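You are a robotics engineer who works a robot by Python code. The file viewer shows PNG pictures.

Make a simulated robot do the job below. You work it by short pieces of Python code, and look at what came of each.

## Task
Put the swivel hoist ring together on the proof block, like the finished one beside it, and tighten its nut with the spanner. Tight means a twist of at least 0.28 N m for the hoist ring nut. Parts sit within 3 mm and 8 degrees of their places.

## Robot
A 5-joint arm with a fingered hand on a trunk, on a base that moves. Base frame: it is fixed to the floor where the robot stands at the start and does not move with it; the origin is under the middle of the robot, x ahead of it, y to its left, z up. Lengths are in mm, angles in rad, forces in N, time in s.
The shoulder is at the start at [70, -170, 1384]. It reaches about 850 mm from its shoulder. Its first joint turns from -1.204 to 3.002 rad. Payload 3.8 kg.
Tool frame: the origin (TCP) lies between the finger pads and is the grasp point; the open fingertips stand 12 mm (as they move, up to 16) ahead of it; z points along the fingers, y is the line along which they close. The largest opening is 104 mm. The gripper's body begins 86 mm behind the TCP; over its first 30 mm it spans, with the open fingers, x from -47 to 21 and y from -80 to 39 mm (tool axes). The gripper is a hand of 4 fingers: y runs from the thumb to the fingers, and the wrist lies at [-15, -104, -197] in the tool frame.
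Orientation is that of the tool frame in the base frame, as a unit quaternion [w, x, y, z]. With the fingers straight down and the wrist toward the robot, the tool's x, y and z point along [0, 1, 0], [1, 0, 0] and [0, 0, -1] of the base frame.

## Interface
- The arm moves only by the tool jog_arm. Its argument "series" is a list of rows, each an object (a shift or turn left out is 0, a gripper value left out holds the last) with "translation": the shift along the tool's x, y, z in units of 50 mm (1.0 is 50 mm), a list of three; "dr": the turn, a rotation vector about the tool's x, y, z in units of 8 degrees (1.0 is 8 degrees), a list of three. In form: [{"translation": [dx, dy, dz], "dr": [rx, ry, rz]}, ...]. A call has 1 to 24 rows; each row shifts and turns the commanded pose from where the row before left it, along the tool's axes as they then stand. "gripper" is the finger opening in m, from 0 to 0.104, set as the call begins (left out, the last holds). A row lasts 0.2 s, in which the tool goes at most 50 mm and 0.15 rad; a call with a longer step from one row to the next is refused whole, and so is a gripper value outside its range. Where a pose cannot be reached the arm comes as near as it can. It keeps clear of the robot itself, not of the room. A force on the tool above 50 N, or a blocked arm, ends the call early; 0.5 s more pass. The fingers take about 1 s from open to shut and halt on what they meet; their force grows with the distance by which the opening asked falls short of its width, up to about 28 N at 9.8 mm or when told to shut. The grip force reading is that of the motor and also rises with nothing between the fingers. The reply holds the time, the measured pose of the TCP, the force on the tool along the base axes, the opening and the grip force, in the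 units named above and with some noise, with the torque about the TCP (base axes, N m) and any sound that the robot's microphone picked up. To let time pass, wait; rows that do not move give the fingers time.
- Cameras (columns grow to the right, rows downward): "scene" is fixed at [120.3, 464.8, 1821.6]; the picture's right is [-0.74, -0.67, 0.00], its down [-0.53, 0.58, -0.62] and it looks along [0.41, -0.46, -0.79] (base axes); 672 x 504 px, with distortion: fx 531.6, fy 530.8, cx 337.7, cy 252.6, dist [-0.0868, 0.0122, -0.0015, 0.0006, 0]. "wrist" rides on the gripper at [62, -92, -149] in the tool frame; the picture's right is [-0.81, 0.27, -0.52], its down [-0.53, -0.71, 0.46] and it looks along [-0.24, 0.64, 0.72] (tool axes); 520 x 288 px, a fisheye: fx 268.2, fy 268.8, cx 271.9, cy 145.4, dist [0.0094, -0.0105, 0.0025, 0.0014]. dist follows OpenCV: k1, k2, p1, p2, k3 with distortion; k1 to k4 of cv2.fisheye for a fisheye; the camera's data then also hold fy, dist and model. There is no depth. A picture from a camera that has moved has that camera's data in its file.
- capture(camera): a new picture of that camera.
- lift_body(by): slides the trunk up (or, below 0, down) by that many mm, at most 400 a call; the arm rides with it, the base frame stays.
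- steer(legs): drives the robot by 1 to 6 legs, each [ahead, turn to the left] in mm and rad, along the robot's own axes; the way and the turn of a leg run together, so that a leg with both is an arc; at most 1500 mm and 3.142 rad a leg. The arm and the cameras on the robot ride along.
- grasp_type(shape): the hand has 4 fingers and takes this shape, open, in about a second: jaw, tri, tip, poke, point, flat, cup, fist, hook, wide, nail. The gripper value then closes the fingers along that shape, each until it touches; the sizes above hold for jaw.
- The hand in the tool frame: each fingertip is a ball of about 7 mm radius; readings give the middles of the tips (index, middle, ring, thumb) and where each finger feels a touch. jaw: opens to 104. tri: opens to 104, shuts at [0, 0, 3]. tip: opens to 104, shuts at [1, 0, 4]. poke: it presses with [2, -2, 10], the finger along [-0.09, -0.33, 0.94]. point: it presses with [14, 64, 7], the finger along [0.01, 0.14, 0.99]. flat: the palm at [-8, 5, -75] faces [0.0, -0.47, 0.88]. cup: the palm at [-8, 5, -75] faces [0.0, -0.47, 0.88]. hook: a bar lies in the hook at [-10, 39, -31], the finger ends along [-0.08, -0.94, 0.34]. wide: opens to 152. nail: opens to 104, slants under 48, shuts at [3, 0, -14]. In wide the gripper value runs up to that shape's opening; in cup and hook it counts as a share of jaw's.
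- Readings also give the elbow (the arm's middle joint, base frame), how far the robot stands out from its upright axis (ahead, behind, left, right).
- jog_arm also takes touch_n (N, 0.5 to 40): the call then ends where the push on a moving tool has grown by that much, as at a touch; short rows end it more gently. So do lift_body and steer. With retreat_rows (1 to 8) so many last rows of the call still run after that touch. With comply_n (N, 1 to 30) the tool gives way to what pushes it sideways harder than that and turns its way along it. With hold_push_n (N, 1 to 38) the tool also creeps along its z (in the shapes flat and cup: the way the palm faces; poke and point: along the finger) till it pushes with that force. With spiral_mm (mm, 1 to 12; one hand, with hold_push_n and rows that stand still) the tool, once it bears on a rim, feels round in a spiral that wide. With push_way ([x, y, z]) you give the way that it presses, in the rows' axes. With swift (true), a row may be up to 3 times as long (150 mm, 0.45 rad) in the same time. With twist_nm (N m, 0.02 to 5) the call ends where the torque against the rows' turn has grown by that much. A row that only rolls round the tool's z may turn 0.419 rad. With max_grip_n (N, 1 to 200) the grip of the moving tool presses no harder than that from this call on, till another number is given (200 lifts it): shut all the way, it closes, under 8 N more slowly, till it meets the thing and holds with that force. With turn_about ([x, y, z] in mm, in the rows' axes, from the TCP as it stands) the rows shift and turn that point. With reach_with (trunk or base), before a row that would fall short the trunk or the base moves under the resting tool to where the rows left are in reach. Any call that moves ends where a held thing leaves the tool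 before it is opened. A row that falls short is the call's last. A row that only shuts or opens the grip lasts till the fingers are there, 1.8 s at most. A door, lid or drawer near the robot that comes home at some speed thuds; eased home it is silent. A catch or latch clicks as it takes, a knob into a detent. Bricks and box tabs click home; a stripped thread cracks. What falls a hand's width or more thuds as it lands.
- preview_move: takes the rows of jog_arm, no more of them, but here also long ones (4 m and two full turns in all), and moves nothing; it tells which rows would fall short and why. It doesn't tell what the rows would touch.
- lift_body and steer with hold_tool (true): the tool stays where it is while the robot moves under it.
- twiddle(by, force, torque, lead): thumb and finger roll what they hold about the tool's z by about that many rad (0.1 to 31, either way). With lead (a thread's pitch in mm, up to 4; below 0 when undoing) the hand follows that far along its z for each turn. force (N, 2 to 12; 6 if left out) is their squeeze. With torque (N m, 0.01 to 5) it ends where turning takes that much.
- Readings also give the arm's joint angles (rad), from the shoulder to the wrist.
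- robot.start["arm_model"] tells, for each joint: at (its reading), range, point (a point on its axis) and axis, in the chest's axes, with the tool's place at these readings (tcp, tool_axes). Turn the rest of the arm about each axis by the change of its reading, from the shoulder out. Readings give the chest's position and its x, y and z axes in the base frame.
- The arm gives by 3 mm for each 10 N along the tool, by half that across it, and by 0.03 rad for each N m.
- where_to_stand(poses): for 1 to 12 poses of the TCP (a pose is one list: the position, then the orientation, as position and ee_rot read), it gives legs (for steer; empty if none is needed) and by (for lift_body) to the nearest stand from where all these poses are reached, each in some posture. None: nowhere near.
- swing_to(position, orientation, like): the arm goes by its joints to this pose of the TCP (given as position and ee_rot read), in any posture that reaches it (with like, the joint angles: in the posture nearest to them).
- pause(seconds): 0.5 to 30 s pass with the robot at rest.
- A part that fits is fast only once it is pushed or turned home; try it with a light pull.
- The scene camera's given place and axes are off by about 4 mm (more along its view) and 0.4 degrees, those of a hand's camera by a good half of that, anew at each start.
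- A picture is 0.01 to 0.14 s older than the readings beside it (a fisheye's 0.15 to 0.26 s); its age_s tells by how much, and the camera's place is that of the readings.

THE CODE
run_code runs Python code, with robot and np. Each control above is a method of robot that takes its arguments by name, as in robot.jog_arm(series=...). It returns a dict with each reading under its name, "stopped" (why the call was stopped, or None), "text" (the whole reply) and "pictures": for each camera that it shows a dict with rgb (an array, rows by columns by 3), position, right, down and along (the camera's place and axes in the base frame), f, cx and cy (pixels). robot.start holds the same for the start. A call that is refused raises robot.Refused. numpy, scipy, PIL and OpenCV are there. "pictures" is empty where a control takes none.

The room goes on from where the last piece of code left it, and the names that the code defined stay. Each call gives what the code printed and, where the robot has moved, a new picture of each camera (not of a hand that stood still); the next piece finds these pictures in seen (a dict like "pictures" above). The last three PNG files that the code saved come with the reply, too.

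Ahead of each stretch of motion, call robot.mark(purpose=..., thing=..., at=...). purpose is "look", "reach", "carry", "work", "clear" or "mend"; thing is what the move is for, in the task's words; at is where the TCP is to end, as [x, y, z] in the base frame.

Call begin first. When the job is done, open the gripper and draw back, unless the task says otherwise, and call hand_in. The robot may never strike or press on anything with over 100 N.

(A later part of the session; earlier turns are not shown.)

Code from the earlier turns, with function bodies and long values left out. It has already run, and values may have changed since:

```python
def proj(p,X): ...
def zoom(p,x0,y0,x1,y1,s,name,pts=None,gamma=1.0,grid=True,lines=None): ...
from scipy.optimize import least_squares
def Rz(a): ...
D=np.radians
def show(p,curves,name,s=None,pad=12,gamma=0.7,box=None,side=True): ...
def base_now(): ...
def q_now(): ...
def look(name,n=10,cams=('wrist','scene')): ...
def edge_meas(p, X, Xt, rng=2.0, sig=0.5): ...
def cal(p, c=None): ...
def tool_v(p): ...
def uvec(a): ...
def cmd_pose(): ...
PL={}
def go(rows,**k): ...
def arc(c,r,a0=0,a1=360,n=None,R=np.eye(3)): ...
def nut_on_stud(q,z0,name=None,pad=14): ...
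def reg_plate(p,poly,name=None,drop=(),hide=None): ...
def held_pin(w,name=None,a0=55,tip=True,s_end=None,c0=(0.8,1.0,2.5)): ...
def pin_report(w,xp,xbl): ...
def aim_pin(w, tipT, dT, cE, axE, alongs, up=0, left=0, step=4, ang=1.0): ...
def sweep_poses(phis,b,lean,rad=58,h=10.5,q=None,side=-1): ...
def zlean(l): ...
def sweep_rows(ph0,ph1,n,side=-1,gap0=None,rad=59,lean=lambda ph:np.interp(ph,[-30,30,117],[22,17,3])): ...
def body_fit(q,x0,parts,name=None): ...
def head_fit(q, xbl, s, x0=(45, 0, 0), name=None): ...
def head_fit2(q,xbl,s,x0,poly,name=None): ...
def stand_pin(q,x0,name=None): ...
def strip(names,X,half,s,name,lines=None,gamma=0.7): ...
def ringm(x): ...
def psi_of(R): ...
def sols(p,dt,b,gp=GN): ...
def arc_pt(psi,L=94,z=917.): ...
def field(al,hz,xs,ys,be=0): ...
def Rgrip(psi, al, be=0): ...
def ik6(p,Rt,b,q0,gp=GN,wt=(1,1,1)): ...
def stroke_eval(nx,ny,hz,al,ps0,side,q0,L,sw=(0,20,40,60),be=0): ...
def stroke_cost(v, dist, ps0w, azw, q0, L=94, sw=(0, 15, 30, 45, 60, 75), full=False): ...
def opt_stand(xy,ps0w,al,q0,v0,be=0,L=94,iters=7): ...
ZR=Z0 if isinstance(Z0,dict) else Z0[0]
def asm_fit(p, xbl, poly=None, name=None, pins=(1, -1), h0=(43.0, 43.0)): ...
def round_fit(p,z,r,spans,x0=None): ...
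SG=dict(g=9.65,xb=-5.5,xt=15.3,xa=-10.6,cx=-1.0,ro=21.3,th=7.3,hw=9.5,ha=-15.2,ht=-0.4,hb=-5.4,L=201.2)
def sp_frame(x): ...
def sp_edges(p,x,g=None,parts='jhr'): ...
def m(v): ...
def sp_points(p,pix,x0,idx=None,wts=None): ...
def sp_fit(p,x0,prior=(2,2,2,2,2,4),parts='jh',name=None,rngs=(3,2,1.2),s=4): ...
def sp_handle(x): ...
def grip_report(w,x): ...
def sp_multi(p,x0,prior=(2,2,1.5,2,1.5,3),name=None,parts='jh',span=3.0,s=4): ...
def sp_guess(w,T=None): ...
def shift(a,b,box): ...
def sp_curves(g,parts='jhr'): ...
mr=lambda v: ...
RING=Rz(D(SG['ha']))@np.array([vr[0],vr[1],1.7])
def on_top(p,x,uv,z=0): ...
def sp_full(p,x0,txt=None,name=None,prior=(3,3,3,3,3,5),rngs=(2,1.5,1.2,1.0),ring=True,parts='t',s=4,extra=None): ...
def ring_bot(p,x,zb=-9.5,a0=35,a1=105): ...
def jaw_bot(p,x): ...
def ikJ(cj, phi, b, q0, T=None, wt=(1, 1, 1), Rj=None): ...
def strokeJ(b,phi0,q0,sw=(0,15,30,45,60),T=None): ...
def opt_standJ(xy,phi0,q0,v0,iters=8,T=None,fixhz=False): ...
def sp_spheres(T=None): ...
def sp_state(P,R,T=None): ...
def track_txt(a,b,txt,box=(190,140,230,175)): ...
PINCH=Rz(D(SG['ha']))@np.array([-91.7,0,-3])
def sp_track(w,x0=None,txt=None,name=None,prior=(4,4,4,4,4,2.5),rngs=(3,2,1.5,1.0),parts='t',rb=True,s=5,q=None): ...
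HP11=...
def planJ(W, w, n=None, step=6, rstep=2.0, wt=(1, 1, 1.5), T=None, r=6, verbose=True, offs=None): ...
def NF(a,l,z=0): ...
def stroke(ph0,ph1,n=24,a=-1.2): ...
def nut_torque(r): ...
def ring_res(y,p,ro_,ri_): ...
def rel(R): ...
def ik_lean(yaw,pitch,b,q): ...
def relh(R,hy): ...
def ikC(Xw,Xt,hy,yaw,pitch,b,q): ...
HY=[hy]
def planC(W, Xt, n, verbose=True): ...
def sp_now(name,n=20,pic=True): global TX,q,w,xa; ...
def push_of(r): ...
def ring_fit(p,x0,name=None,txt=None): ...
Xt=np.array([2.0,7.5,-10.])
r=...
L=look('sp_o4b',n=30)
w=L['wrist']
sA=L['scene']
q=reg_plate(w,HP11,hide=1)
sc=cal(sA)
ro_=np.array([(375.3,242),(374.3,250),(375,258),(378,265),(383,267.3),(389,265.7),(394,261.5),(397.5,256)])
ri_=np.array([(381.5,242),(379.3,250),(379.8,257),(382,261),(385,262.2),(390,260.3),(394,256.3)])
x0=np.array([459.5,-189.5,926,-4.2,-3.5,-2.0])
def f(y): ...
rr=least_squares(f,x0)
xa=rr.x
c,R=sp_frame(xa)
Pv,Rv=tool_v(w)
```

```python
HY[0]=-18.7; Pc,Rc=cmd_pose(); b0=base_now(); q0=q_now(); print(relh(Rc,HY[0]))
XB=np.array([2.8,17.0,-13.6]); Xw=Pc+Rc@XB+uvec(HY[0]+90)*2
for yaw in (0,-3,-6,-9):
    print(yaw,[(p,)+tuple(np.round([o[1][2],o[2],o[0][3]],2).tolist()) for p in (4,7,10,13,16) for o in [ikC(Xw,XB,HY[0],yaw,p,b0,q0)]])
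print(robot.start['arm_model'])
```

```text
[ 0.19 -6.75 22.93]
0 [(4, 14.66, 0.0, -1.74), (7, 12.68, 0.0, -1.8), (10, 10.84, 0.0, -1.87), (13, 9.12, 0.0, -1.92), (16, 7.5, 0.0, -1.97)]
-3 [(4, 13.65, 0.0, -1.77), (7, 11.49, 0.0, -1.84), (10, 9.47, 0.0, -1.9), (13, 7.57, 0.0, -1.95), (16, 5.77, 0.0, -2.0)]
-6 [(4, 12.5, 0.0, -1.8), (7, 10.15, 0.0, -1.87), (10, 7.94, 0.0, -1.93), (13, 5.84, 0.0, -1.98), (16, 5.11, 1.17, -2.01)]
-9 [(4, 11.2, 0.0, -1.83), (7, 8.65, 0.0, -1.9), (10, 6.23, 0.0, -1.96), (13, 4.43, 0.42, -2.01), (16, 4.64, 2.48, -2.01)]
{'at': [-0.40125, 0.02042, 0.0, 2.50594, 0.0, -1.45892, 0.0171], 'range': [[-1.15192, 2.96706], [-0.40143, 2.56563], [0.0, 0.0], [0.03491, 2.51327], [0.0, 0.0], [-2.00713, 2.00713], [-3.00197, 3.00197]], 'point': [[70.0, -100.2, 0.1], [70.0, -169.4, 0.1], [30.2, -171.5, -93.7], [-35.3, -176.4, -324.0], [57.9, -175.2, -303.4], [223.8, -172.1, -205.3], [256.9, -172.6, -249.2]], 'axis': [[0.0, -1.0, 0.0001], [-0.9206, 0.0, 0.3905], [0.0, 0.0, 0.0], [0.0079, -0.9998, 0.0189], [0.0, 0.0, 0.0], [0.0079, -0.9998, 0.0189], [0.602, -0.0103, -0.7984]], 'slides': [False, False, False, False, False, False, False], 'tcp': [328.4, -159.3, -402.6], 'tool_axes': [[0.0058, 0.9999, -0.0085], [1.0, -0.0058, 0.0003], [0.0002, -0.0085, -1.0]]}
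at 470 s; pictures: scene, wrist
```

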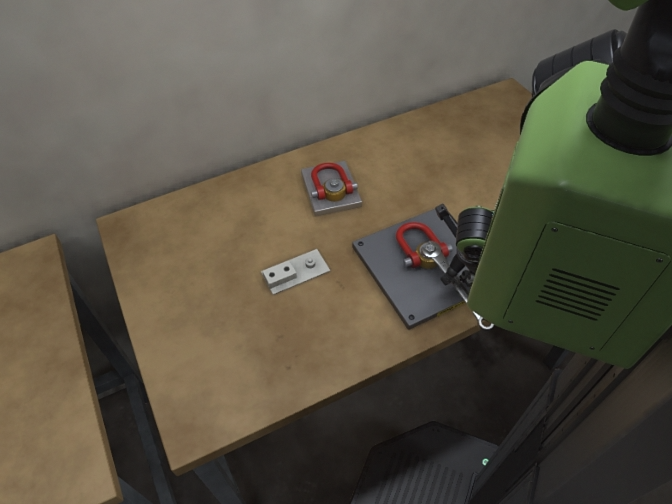

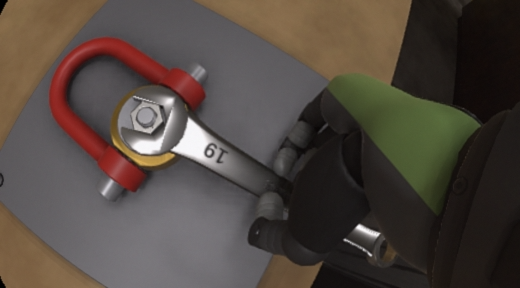

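```python
Xt=XB
rows=planC([(0,0,1.6,0,None,None)],Xt,2,verbose=False)
robot.mark(purpose='mend',thing='spanner',at=[float(v) for v in PL['poses'][-1][0]])
r=go(rows+[ZR]*2); nut_torque(r); p=push_of(r); print('push',p)
if p>2.9:
    rows=planC([(0,0.2,2.6,0,-0.2,-6),(0,0.5,3.2,0,-3,3)],Xt,9)
    print([round(np.linalg.norm(x_['translation'])*50,1) for x_ in rows])
    r=go(rows+[ZR]*3,gripper=0.0175); nut_torque(r); print('push',push_of(r))
xn=sp_now('sp_o5')
```

```text
t 470.5 P [ 374.6 -156.4  906.7] yaw -108.9 z [ 0.23  0.33 -0.92] F [-2.1 -4.  -0.3] T [ 0.01 -0.01 -0.02] w 14.8 gf 0.1 stop None
   q [-0.71  0.31  2.07 -1.46  2.49] chest [ 125.6   50.2 1484.5] hd 19.8 tips [[3.8, 15.0, -13.1], [-8.2, -3.3, -47.5], [-25.4, -6.7, -55.8], [3.9, -15.1, -14.1]]
   >> mean force: [-1.71, -3.71, 0.21]
   >> touch: [[1.3, 10.5, -11.3], -, -, -]
   >> joints allow a turn about the tool's z of: [0.0, 0.0]
F [-1.66 -3.51  1.89] torque at pinch 0.355 r x F + T 0.337 radial 0.38
push 3.8569256392607834
from [ 0.19 -6.75 23.12] to [-3.    3.   14.89] err 0.00 [-0.56  0.27  2.01 -1.75  2.38] max step 1.1 mm 0.038 rad
[np.float64(0.5), np.float64(1.1), np.float64(1.0), np.float64(0.5), np.float64(0.5), np.float64(0.5), np.float64(0.4), np.float64(0.3), np.float64(0.1)]
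t 473.8 P [ 373.2 -152.8  906.2] yaw -111.9 z [ 0.05  0.26 -0.96] F [-1.9 -3.5  0. ] T [ 0.04 -0.01  0.01] w 17.9 gf 0.1 stop None
   q [-0.57  0.27  2.01 -1.75  2.38] chest [ 125.6   50.3 1484.5] hd 19.8 tips [[2.5, 16.3, -12.8], [-8.2, -3.3, -47.5], [-25.4, -6.7, -55.8], [2.5, -16.5, -14.3]]
   >> mean force: [-1.97, -4.02, 0.5]
   >> touch: [[1.6, 11.2, -12.1], -, -, -]
   >> joints allow a turn about the tool's z of: [0.0, 0.0]
F [-1.92 -3.82  2.18] torque at pinch 0.396 r x F + T 0.415 radial 0.32
push 4.233920202914328
fit [ 0.93 -0.74  0.27  0.06  0.35  0.12] rms 0.30 px n 34
[(np.float32(8.9), [916.6, 24.8, -0.7, 0.0]), (np.float32(8.9), [916.6, 25.0, -0.7, 0.0]), (np.float32(8.6), [916.9, 26.4, -0.6, 0.2]), (np.float32(6.4), [917.3, 6.6, -0.0, 0.1])]
nut [916.56  24.78  -0.67   0.01]
at 474 s; pictures: scene, wrist, a.png
```

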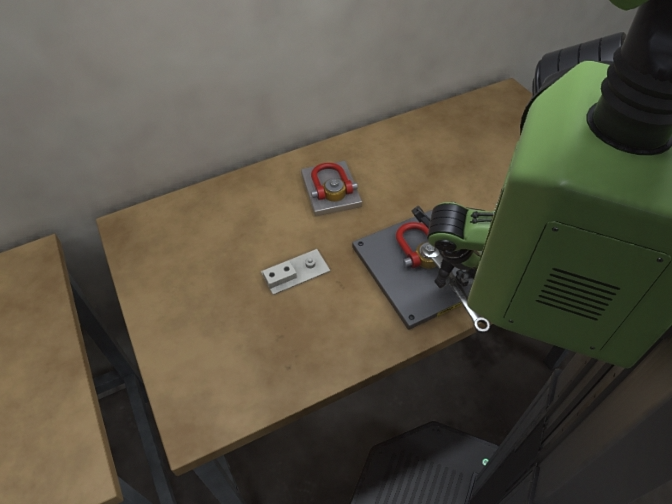

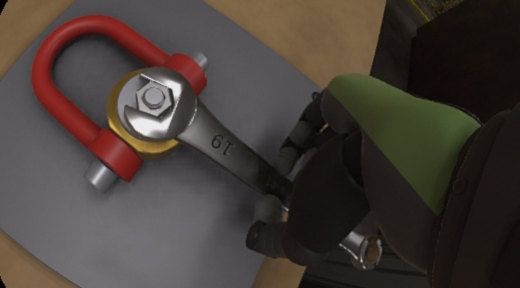

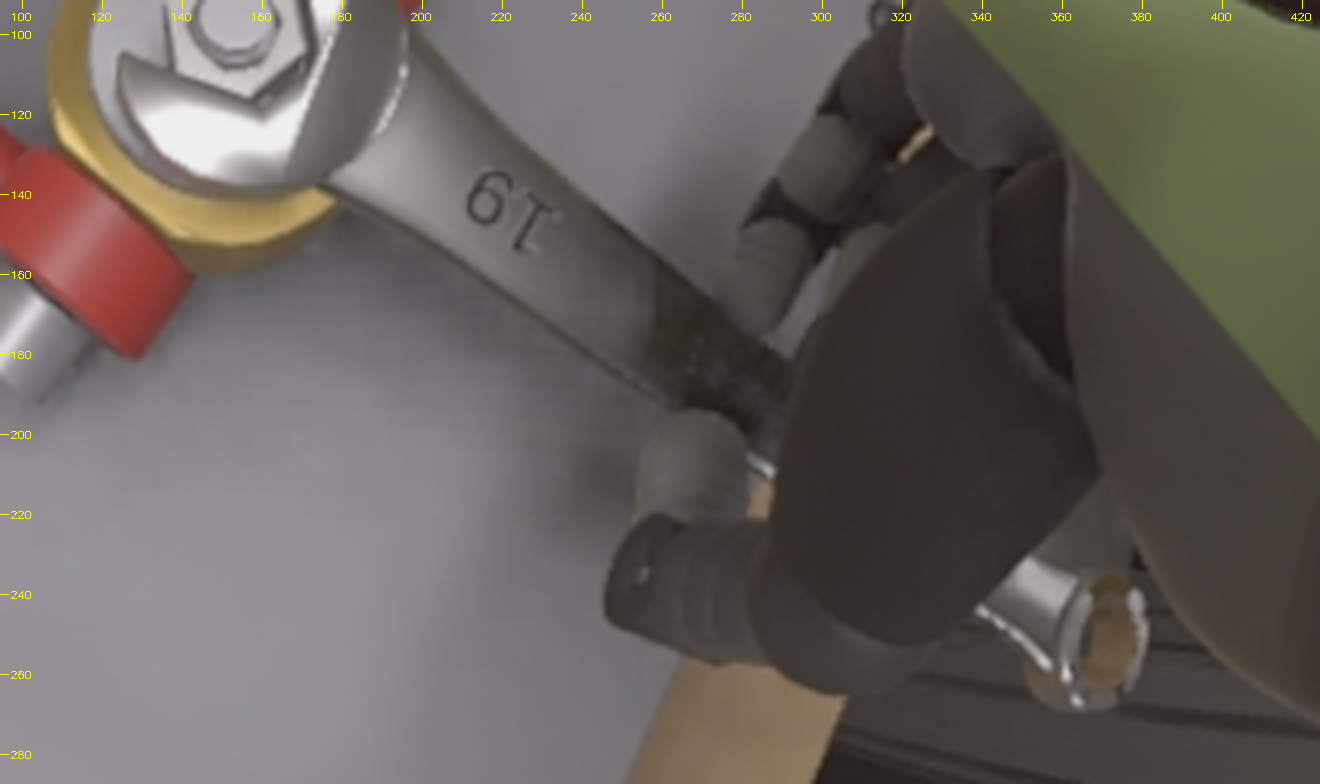

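```python
HY[0]=-19.8
rows=planC([(0,0.3,0,0,-5.5,12)],Xt,7)
robot.mark(purpose='mend',thing='spanner',at=[float(v) for v in PL['poses'][-1][0]])
r=go(rows+[ZR]*3); nut_torque(r); print('push',push_of(r))
L=look('sp_o6',n=24); w=L['wrist']; sA=L['scene']
zoom(w,95,40,425,288,4,'a.png',gamma=0.6)
zoom(sA,400,220,510,340,9,'b.png',gamma=0.7)
```

```text
from [-1.89  3.02 14.91] to [-5.5  12.    6.64] err 0.00 [-0.42  0.24  1.88 -1.98  2.32] max step 0.4 mm 0.040 rad
t 475.8 P [ 373.9 -153.4  903.7] yaw -115.3 z [-0.14  0.19 -0.97] F [-1.3 -3.  -0.5] T [ 0.07 -0.05  0.02] w 18.1 gf 0.0 stop None
   q [-0.42  0.24  1.89 -1.98  2.32] chest [ 125.8   50.6 1484.5] hd 19.8 tips [[3.2, 15.8, -13.9], [-8.2, -3.3, -47.5], [-25.4, -6.7, -55.8], [2.5, -16.5, -14.3]]
   >> mean force: [-1.59, -3.12, -0.5]
   >> touch: [[0.9, 11.2, -11.8], -, -, -]
   >> joints allow a turn about the tool's z of: [0.0, 0.0]
F [-1.54 -2.92  1.18] torque at pinch 0.298 r x F + T 0.329 radial 0.28
push 3.269028242524087
at 476 s; pictures: scene, wrist, a.png, b.png
```

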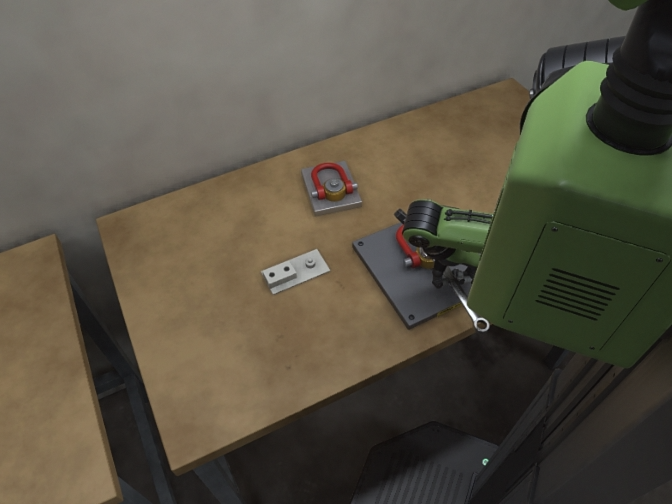

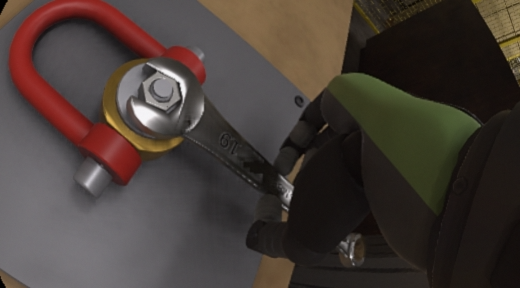

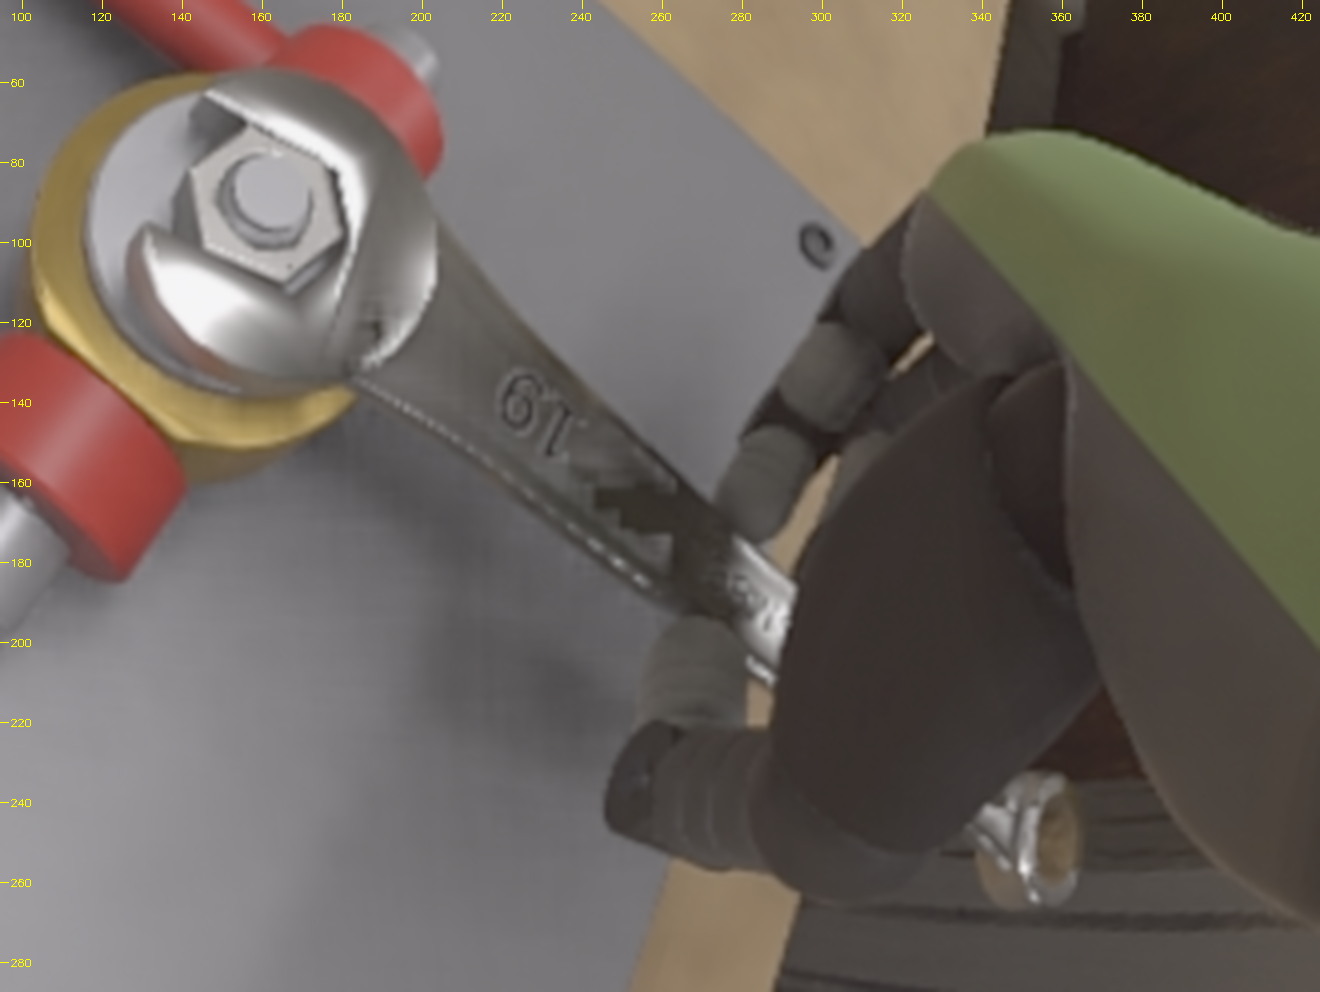

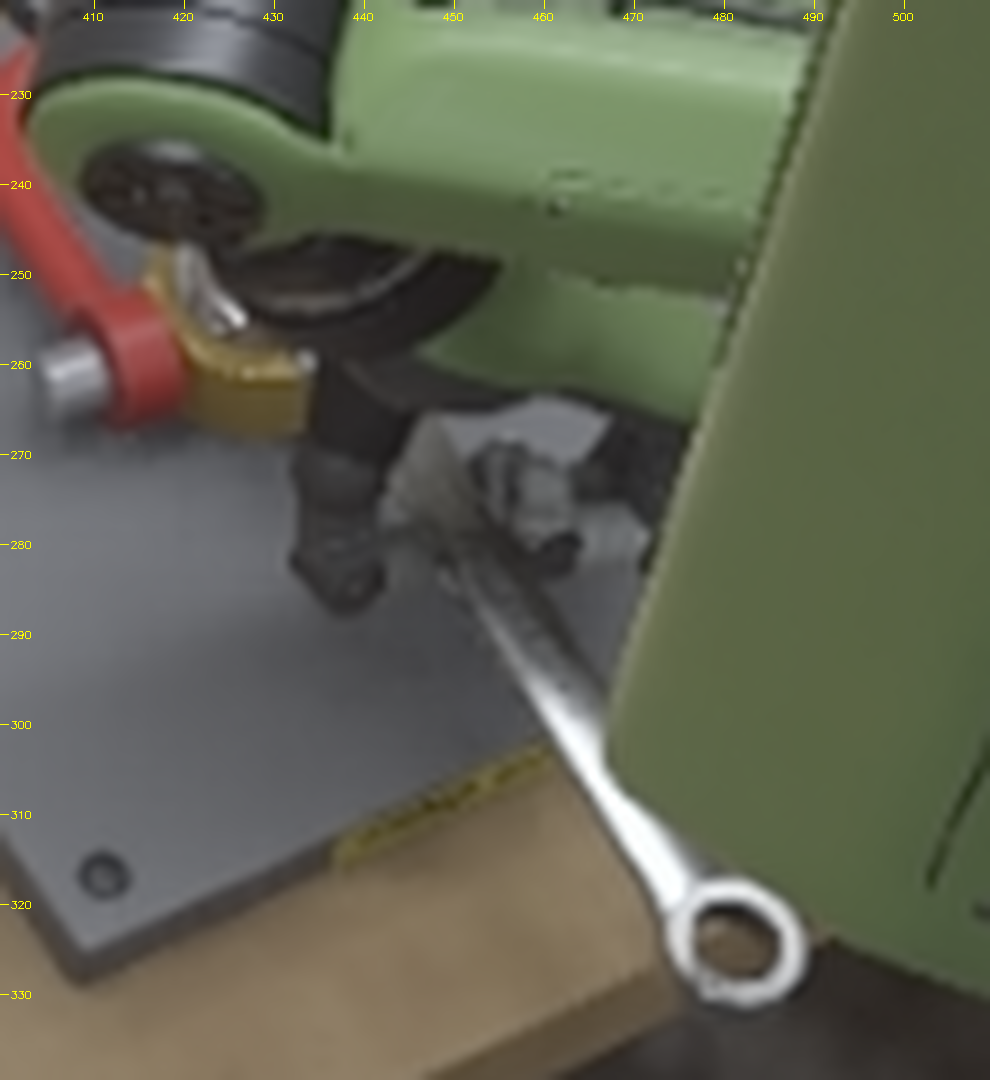

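```python
HP12=np.array([(100,100),(125,50),(185,40),(212,95),(272,158),(300,105),(325,75),(350,65),(520,100),(520,288),(420,288),(330,275),(280,270),(240,250),(250,198),(180,145),(120,150)],float)
q=reg_plate(w,HP12,hide=1); sc=cal(sA)
zoom(w,330,225,380,275,14,'b.png',gamma=0.55)
x0=np.array([459.5,-189.5,926,-6,-4,-1.5])
def fitR(x0,rw,rs,parts='t'):
    x=np.array(x0,float)
    for rg in (2.5,1.5,1.0):
        M=[edge_meas(q,X,Xt,rg) for X,Xt in sp_edges(q,x,None,parts)] if rg<2.4 else None
        def f(y):
            c,R=sp_frame(y); out=[(proj(q,(c+R@RING)[None])[0]-rw)*1.5,(y-x0)/np.array([1,0.5,1,4,8,2])]
            if rs is not None: out.append((proj(sc,(c+R@RING)[None])[0]-rs)*0.7)
            if M: out+=[((proj(q,X)-e)*nr).sum(1)*np.clip((st-2)/5,0,1)*0.6 for (X,Xt),(e,nr,st) in zip(sp_edges(q,y,None,parts),M)]
            return np.concatenate(out)
        rr=least_squares(f,x,loss='soft_l1',f_scale=0.5); x=rr.x
    print(x,rr.fun[:10].round(1)); return x
xa=fitR(x0,np.array([357.8,249.3]),np.array([481.5,324.2]))
c,R=sp_frame(xa); Pv,Rv=tool_v(w); print('pinch in tool',Rv.T@(c+R@PINCH-Pv),'ring',c+R@RING,'state',sp_state(c,R,(np.zeros(3),np.eye(3)))[1:]); grip_report(w,xa)
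show(q,[X for X,_ in sp_edges(q,xa,None,'th')]+[arc(c+R@RING,15.2,0,360,R=R@Rz(D(SG['ha'])))[0]],'a.png',side=False,s=5)
```

```text
Traceback (most recent call last):
  File "code233", line 2, in <module>
    q=reg_plate(w,HP12,hide=1); sc=cal(sA)
  File "code90", line 4, in reg_plate
    cur=[c for i,c in enumerate(plate_edges(p,PLATE)) if i not in drop]; q0=cal(p); mk=[free(q0,X,poly) for X,_ in cur]
                                                                                        ~~~~^^^^^^^^^^^
  File "code29", line 13, in free
    if p['model']=='fisheye': ok&=np.array([cv2.pointPolygonTest(HANDPOLY if poly is None else poly,(float(a),float(b)),False)<0 for a,b in uv])
                                            ~~~~~~~~~~~~~~~~~~~~^^^^^^^^^^^^^^^^^^^^^^^^^^^^^^^^^^^^^^^^^^^^^^^^^^^^^^^^^^^^^^
cv2.error: OpenCV(4.12.0) /io/opencv/modules/imgproc/src/geometry.cpp:105: error: (-215:Assertion failed) total >= 0 && (depth == CV_32S || depth == CV_32F) in function 'pointPolygonTest'
at 476 s; pictures: none, as the robot has not moved
```

```python
HP12=HP12.astype(np.float32)
q=reg_plate(w,HP12,hide=1); sc=cal(sA)
zoom(w,330,225,380,275,14,'b.png',gamma=0.55)
x0=np.array([459.5,-189.5,926,-6,-4,-1.5])
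def fitR(x0,rw,rs,parts='t'):
    x=np.array(x0,float)
    for rg in (2.5,1.5,1.0):
        M=[edge_meas(q,X,Xt,rg) for X,Xt in sp_edges(q,x,None,parts)] if rg<2.4 else None
        def f(y):
            c,R=sp_frame(y); out=[(proj(q,(c+R@RING)[None])[0]-rw)*1.5,(y-x0)/np.array([1,0.5,1,4,8,2])]
            if rs is not None: out.append((proj(sc,(c+R@RING)[None])[0]-rs)*0.7)
            if M: out+=[((proj(q,X)-e)*nr).sum(1)*np.clip((st-2)/5,0,1)*0.6 for (X,Xt),(e,nr,st) in zip(sp_edges(q,y,None,parts),M)]
            return np.concatenate(out)
        rr=least_squares(f,x,loss='soft_l1',f_scale=0.5); x=rr.x
    print(x,rr.fun[:10].round(1)); return x
xa=fitR(x0,np.array([357.8,249.3]),np.array([481.5,324.2]))
c,R=sp_frame(xa); Pv,Rv=tool_v(w); print('pinch in tool',Rv.T@(c+R@PINCH-Pv),'ring',c+R@RING,'state',sp_state(c,R,(np.zeros(3),np.eye(3)))[1:]); grip_report(w,xa)
show(q,[X for X,_ in sp_edges(q,xa,None,'th')]+[arc(c+R@RING,15.2,0,360,R=R@Rz(D(SG['ha'])))[0]],'a.png',side=False,s=5)
```

```text
fit [ 0.2  -0.31 -0.21  0.55  0.2  -0.61] rms 0.30 px n 38
[ 458.43 -189.59  926.24   -7.14   -4.79   -0.53] [-0.  -0.  -1.1 -0.2  0.2 -0.3 -0.1  0.5 -0.5 -0.6]
pinch in tool [ -0.13   0.65 -11.16] ring [ 274.28 -112.56  911.32] state (np.float64(-7.137837111068754), np.float64(-4.772736075366773), np.float64(0.6870603806748449))
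handle yaw -21.7 psi -115.4 handle dir in tool [ 0.96 -0.07 -0.28] normal in tool [-0.29 -0.1  -0.95] jaw in tool [ 86.81  -6.33 -39.64]
  tip [-88.85 -15.49  -2.82] touch [-91.31 -10.58  -3.72]
  tip [-88.99   0.09  34.34] touch None
  tip [-87.06  16.55   0.93] touch None
at 476 s; pictures: b.png, a.png
```

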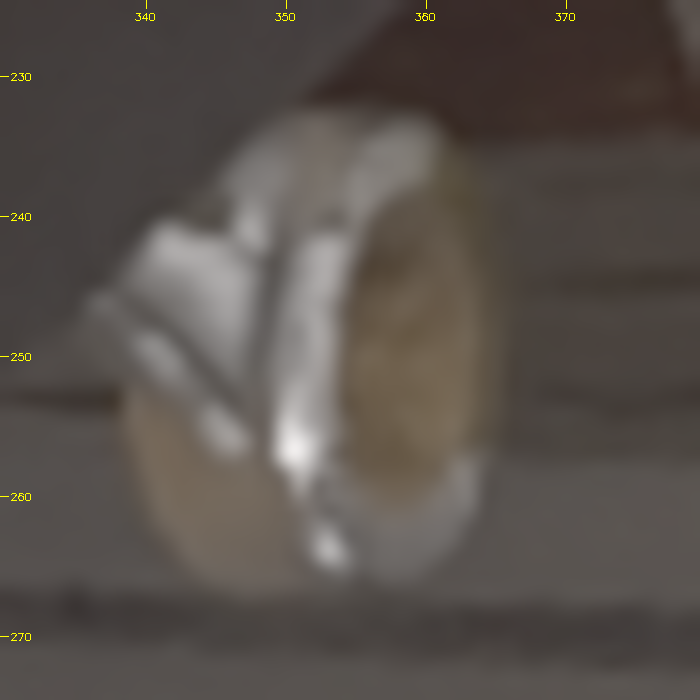

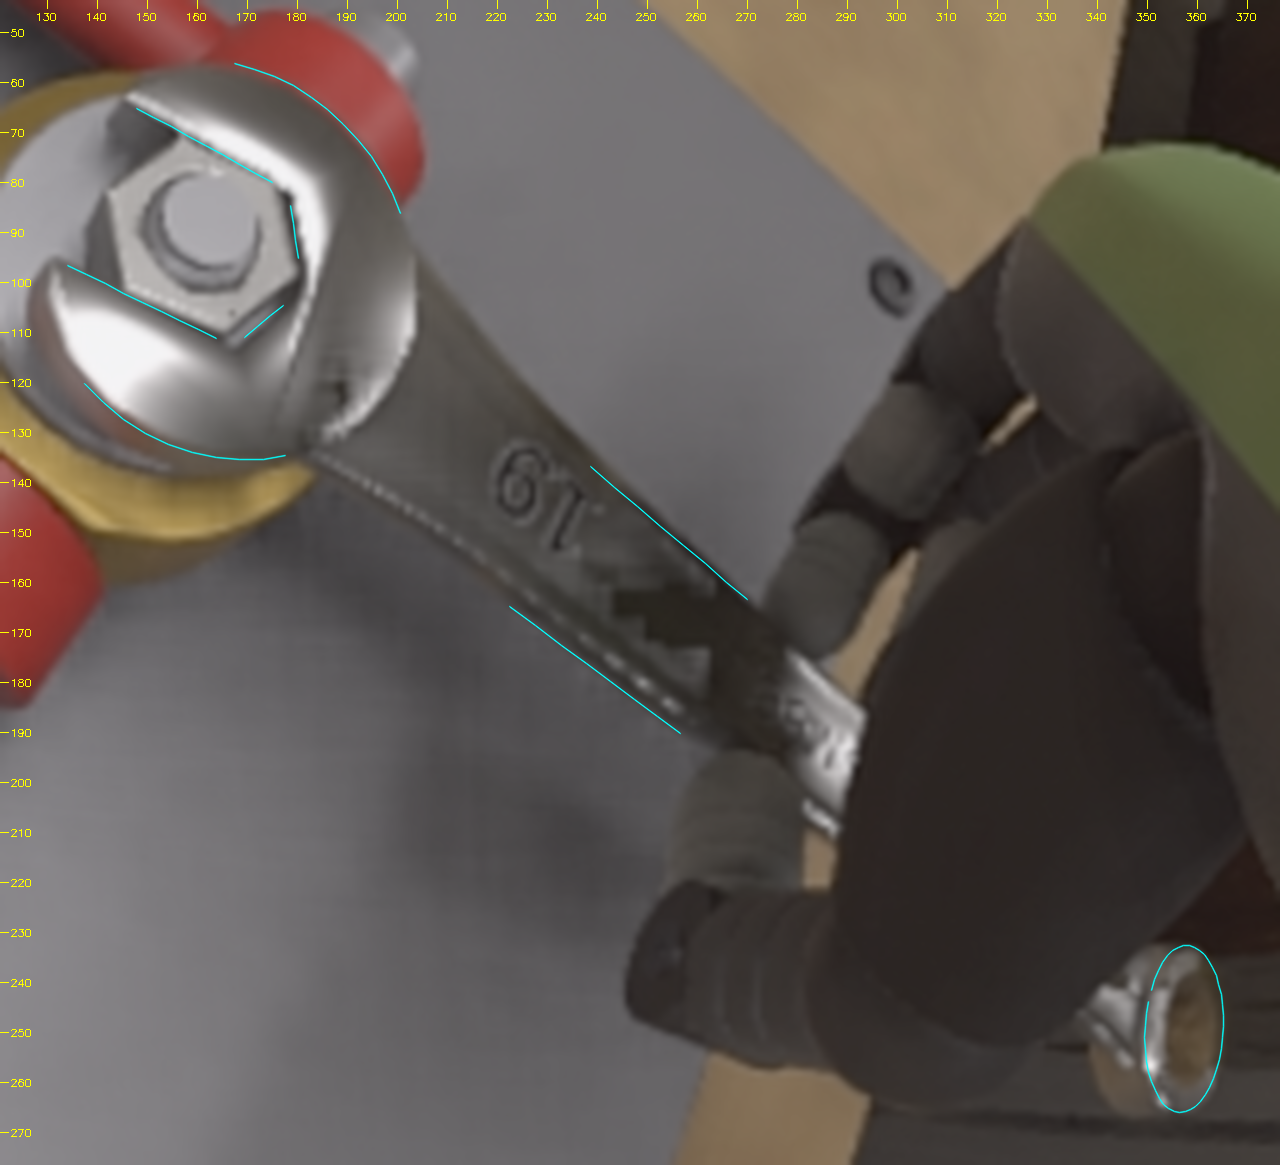

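```python
HY[0]=-21.7
rows=planC([(0,-2.0,0.2,0,None,None)],Xt,3)
robot.mark(purpose='mend',thing='spanner',at=[float(v) for v in PL['poses'][-1][0]])
r=go(rows+[ZR]*2); nut_torque(r); print('push',push_of(r))
r=go([ZR]*4,gripper=0.0,max_grip_n=9); nut_torque(r); print('push',push_of(r))
L=look('sp_o7',n=24); w=L['wrist']; sA=L['scene']
zoom(w,95,40,425,288,4,'a.png',gamma=0.6)
zoom(sA,400,220,510,340,9,'b.png',gamma=0.7)
```

```text
from [-3.6  12.    6.62] to [-3.6 12.   6.7] err 0.00 [-0.42  0.24  1.88 -1.97  2.32] max step 0.9 mm 0.001 rad
t 476.9 P [ 373.6 -154.3  901.7] yaw -115.3 z [-0.14  0.19 -0.97] F [-1.6 -3.4  1.1] T [ 0.04 -0.03 -0.04] w 16.9 gf 0.1 stop None
   q [-0.42  0.24  1.89 -1.97  2.32] chest [ 125.5   50.5 1484.5] hd 19.8 tips [[3.2, 15.8, -13.9], [-8.2, -3.3, -47.5], [-25.4, -6.7, -55.8], [2.5, -16.5, -14.3]]
   >> mean force: [-1.36, -3.79, 1.69]
   >> touch: [[2.5, 10.9, -12.5], -, -, -]
   >> joints allow a turn about the tool's z of: [0.0, 0.0]
F [-1.31 -3.59  3.37] torque at pinch 0.345 r x F + T 0.319 radial -0.16
push 3.819954183835978
t 478.2 P [ 373.  -153.4  901.4] yaw -115.3 z [-0.14  0.19 -0.97] F [-2.  -2.4  1.4] T [ 0.   -0.04 -0.06] w 15.9 gf 8.7 stop None
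   q [-0.42  0.24  1.88 -1.97  2.32] chest [ 125.3   50.6 1484.5] hd 19.8 tips [[3.0, 14.6, -13.9], [-8.2, -4.1, -53.8], [-24.9, -6.8, -61.5], [3.3, -15.3, -15.9]]
   >> mean force: [-1.89, -2.47, 1.53]
   >> touch: [[3.6, 10.8, -15.0], -, -, [3.1, -9.1, -12.1]]
   >> joints allow a turn about the tool's z of: [0.0, 0.0]
F [-1.84 -2.27  3.21] torque at pinch 0.256 r x F + T 0.205 radial 0.82
push 2.7894649707661534
at 478 s; pictures: scene, wrist, a.png, b.png
```

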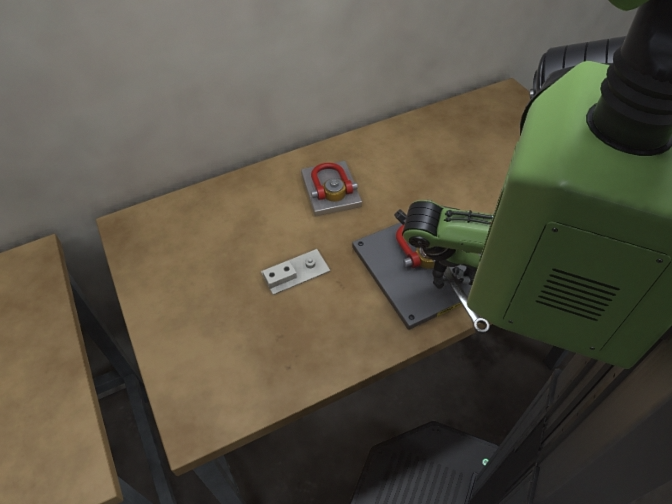

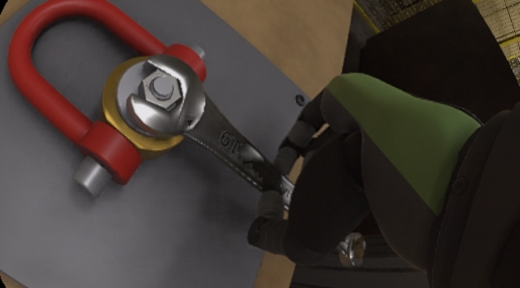

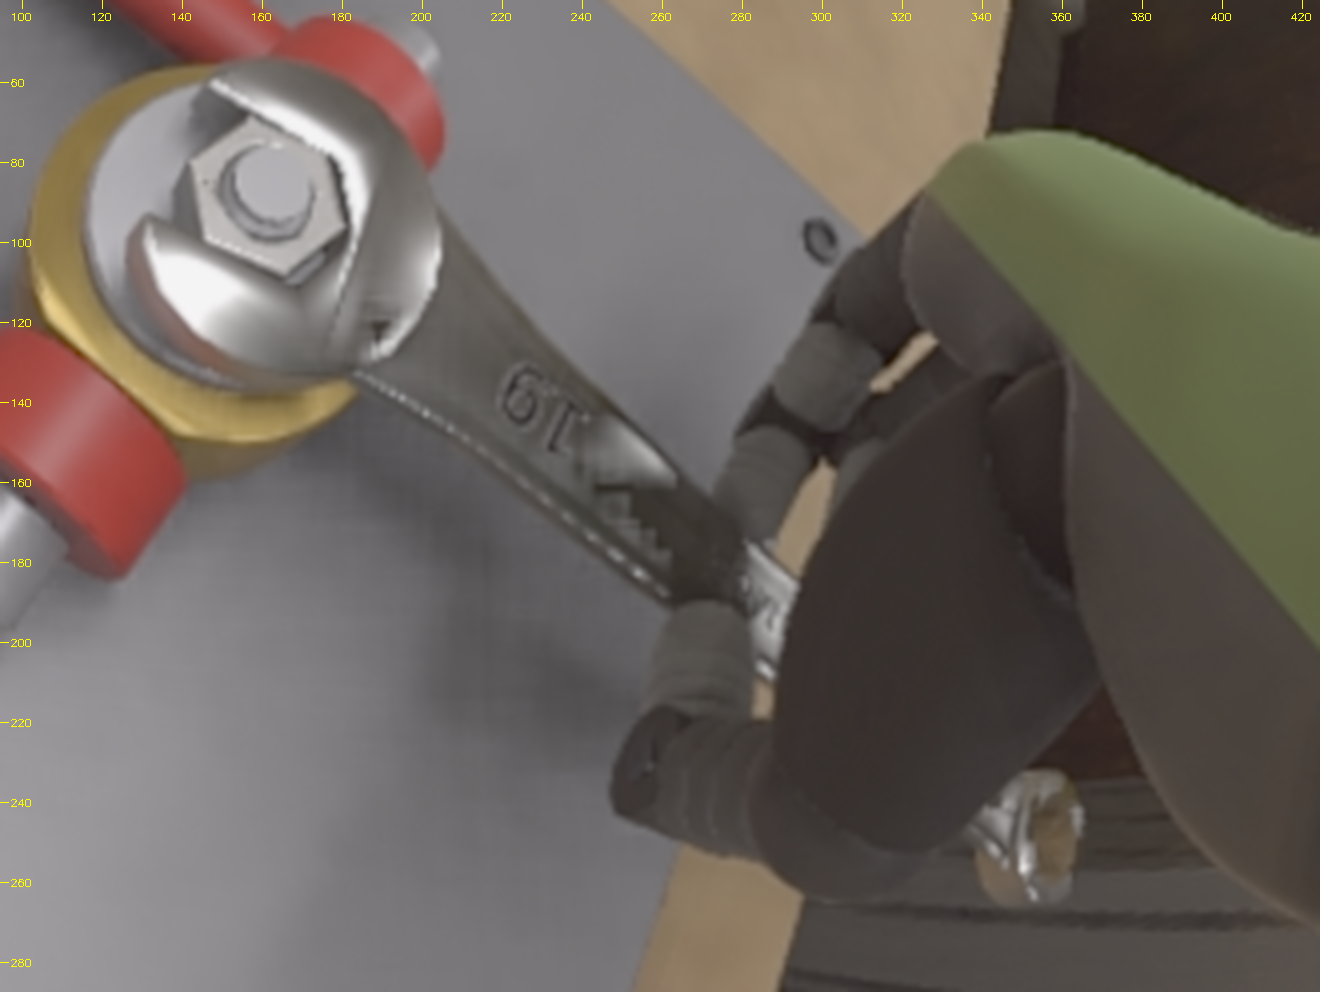

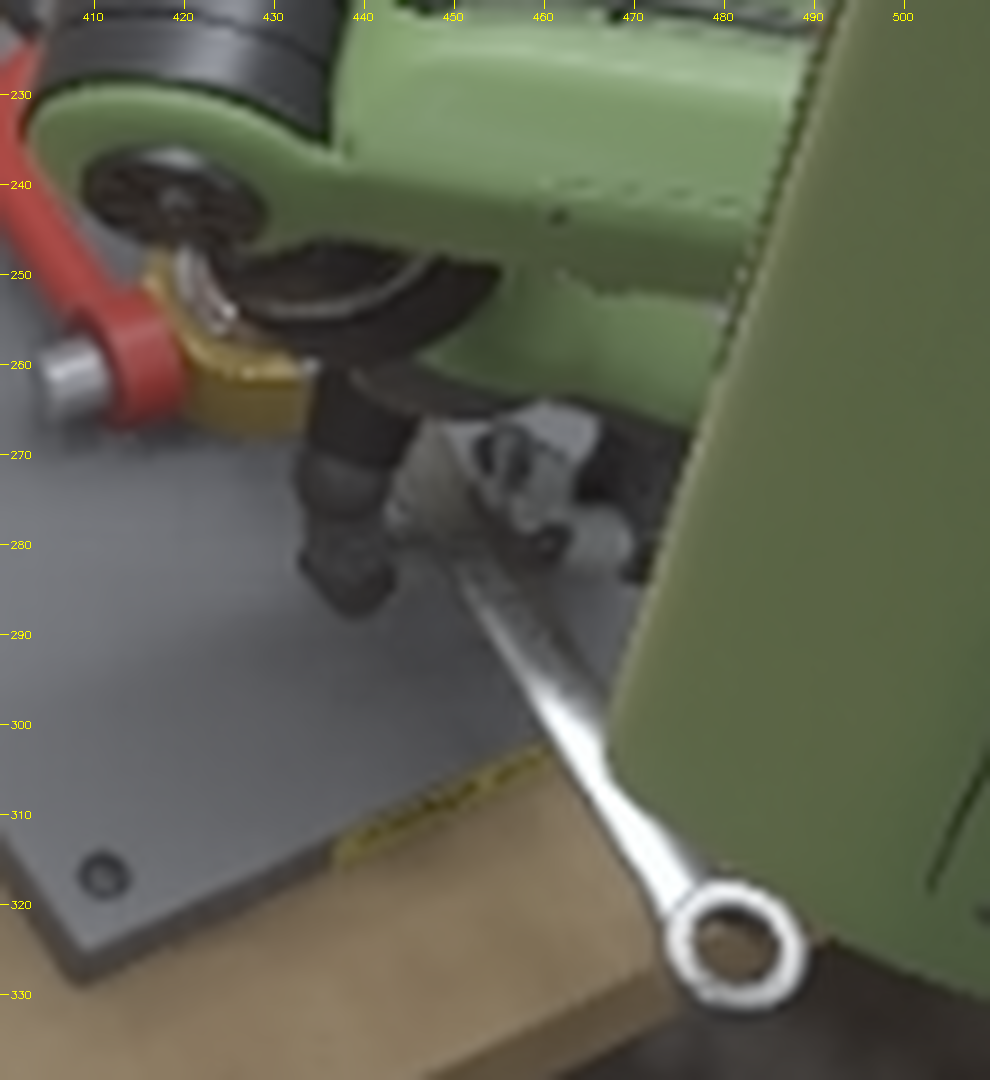

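```python
HY[0]=-21.9; Xt=np.array([3.0,0.5,-13.5])
rows=planC([(-1,7.5,0,0,None,11.5),(-3.5,8.0,0,0,None,10.5)],Xt,12)
robot.mark(purpose='work',thing='hoist ring nut',at=[float(v) for v in PL['poses'][-1][0]])
r=go(rows+[ZR]*5); nut_torque(r); HY[0]-=3.0; print('push',push_of(r))
L=look('sp_o8',n=24); w=L['wrist']; sA=L['scene']
zoom(w,95,40,425,288,4,'a.png',gamma=0.6)
zoom(sA,400,220,510,340,9,'b.png',gamma=0.7)
```

```text
from [-3.39 11.99  6.71] to [-3.36 10.44  6.15] err 0.06 [-0.41  0.23  1.9  -2.01  2.39] max step 1.3 mm 0.015 rad
t 481.9 P [ 374.4 -150.2  907. ] yaw -118.6 z [-0.11  0.18 -0.98] F [-1.2 -4.3 -1.9] T [ 0.09 -0.04 -0.04] w 15.3 gf 9.0 stop None
   q [-0.42  0.23  1.91 -2.    2.39] chest [ 126.    48.8 1483.7] hd 19.8 tips [[3.2, 16.4, -13.4], [-8.1, -2.5, -58.7], [-25.9, -3.8, -65.3], [3.3, -13.6, -14.2]]
   >> mean force: [-2.4, -5.05, -2.86]
   >> touch: [[2.1, 11.5, -12.5], -, -, [0.0, -8.3, -8.8]]
   >> joints allow a turn about the tool's z of: [0.0, 0.0]
F [-2.35 -4.85 -1.18] torque at pinch 0.493 r x F + T 0.471 radial 0.09
push 5.388597630727208
at 482 s; pictures: scene, wrist, a.png, b.png
```

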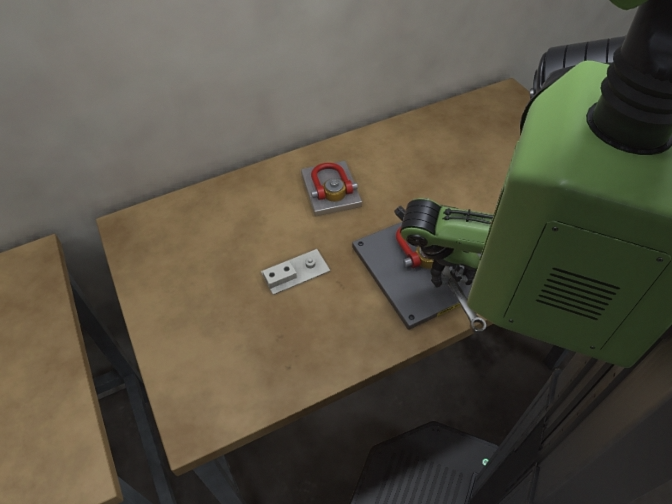

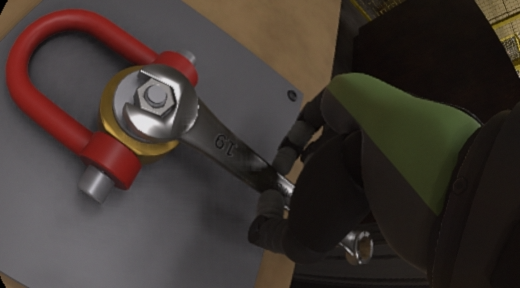

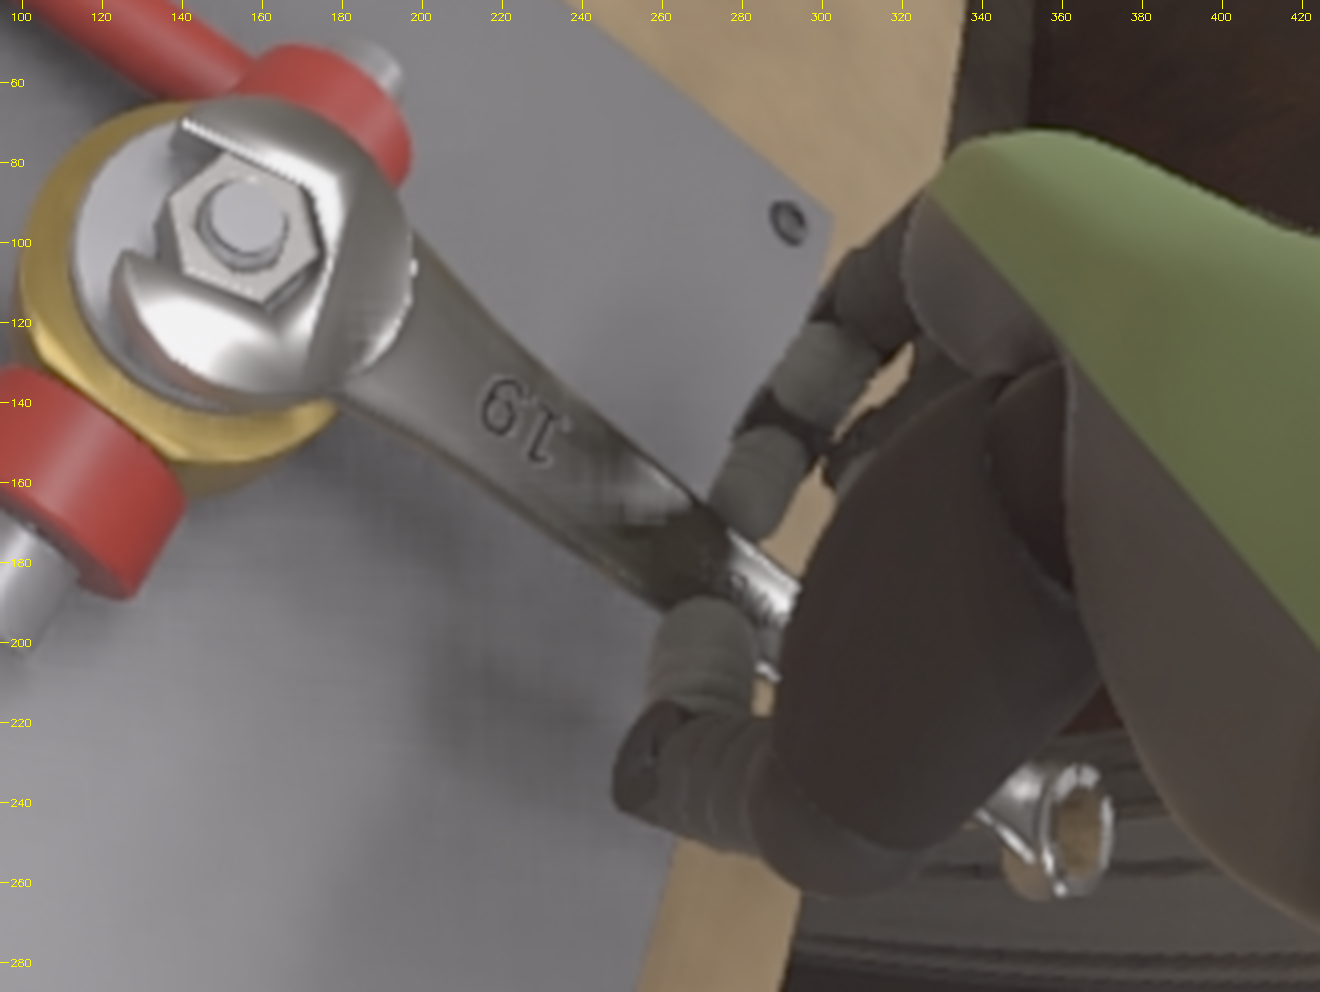

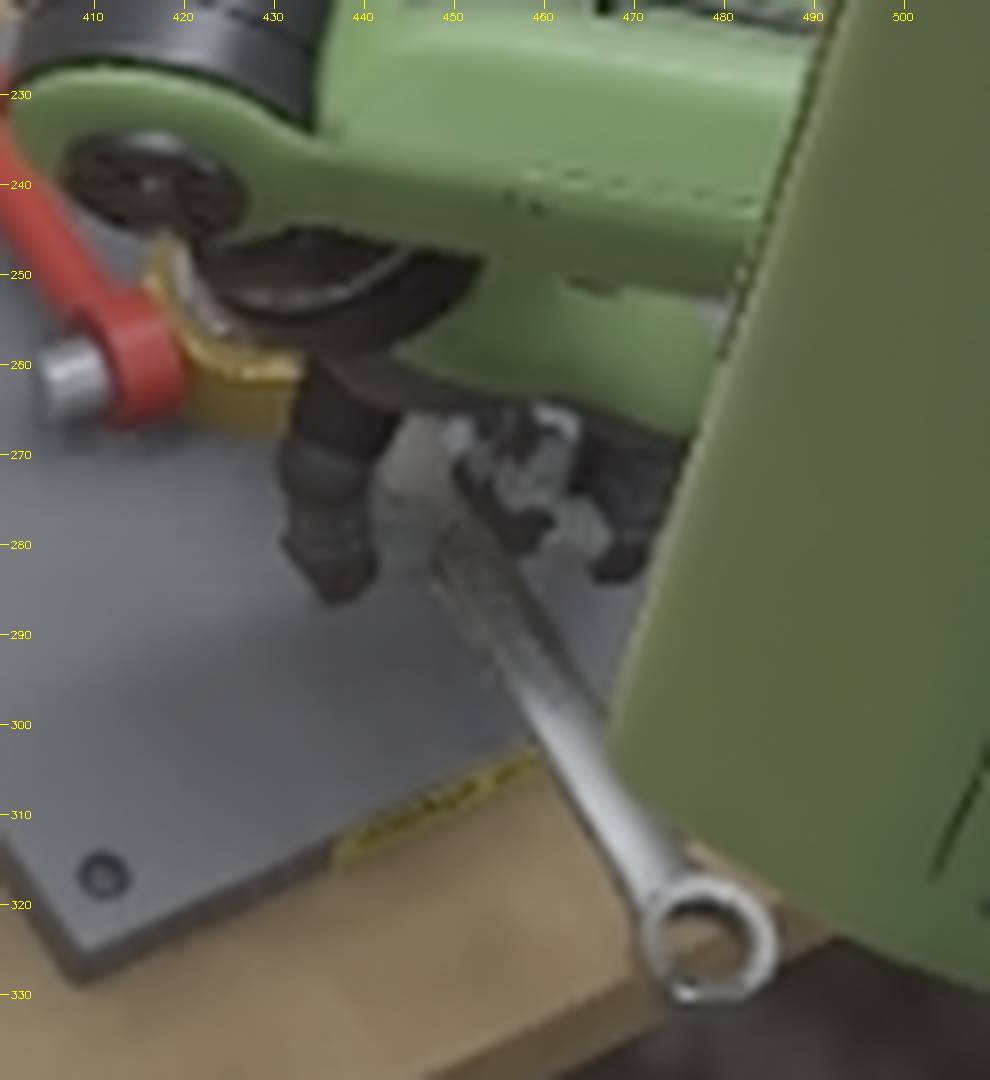

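```python
q=reg_plate(w,HP12,hide=1); sc=cal(sA)
xn=nut_on_stud(q,916.2,name='b.png'); print(xn)
xa=fitR(np.array([459,-189.5,925.8,-9,-2,-1.0]),np.array([364.3,247.3]),np.array([478.2,323.8]))
c,R=sp_frame(xa); Pv,Rv=tool_v(w); print('pinch in tool',Rv.T@(c+R@PINCH-Pv),'ring',c+R@RING,'state',sp_state(c,R,(np.zeros(3),np.eye(3)))[1:]); grip_report(w,xa)
show(q,[X for X,_ in sp_edges(q,xa,None,'th')]+[arc(c+R@RING,15.2,0,360,R=R@Rz(D(SG['ha'])))[0]],'a.png',side=False,s=5)
```

```text
fit [ 0.62 -1.66  0.75  1.42  1.13 -0.79] rms 0.32 px n 45
[(np.float32(7.3), [918.2, 22.2, -0.7, 0.6]), (np.float32(6.6), [918.0, 37.1, -0.2, 0.2]), (np.float32(5.5), [917.9, 4.6, -0.1, 0.2]), (np.float32(5.2), [917.9, 28.0, -0.5, 0.1])]
[918.2   22.22  -0.68   0.56]
[ 458.51 -189.47  925.89   -9.88   -1.63   -1.61] [-0.  -0.  -0.5  0.1  0.1 -0.2  0.  -0.3 -0.3 -0.6]
pinch in tool [  0.39   1.06 -10.37] ring [ 277.76 -103.63  920.58] state (np.float64(-9.877421269272459), np.float64(-1.9850232385732967), np.float64(-1.1463714355922143))
handle yaw -24.4 psi -118.7 handle dir in tool [ 0.97 -0.08 -0.21] normal in tool [-0.22 -0.13 -0.97] jaw in tool [ 89.11  -6.55 -32.48]
  tip [-89.53 -15.74  -2.66] touch [-90.4  -10.71  -2.66]
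  tip [-89.57  -2.99  46.06] touch None
  tip [-86.9   13.8    1.97] touch [-91.67   9.49  -3.22]
at 482 s; pictures: b.png, a.png
```

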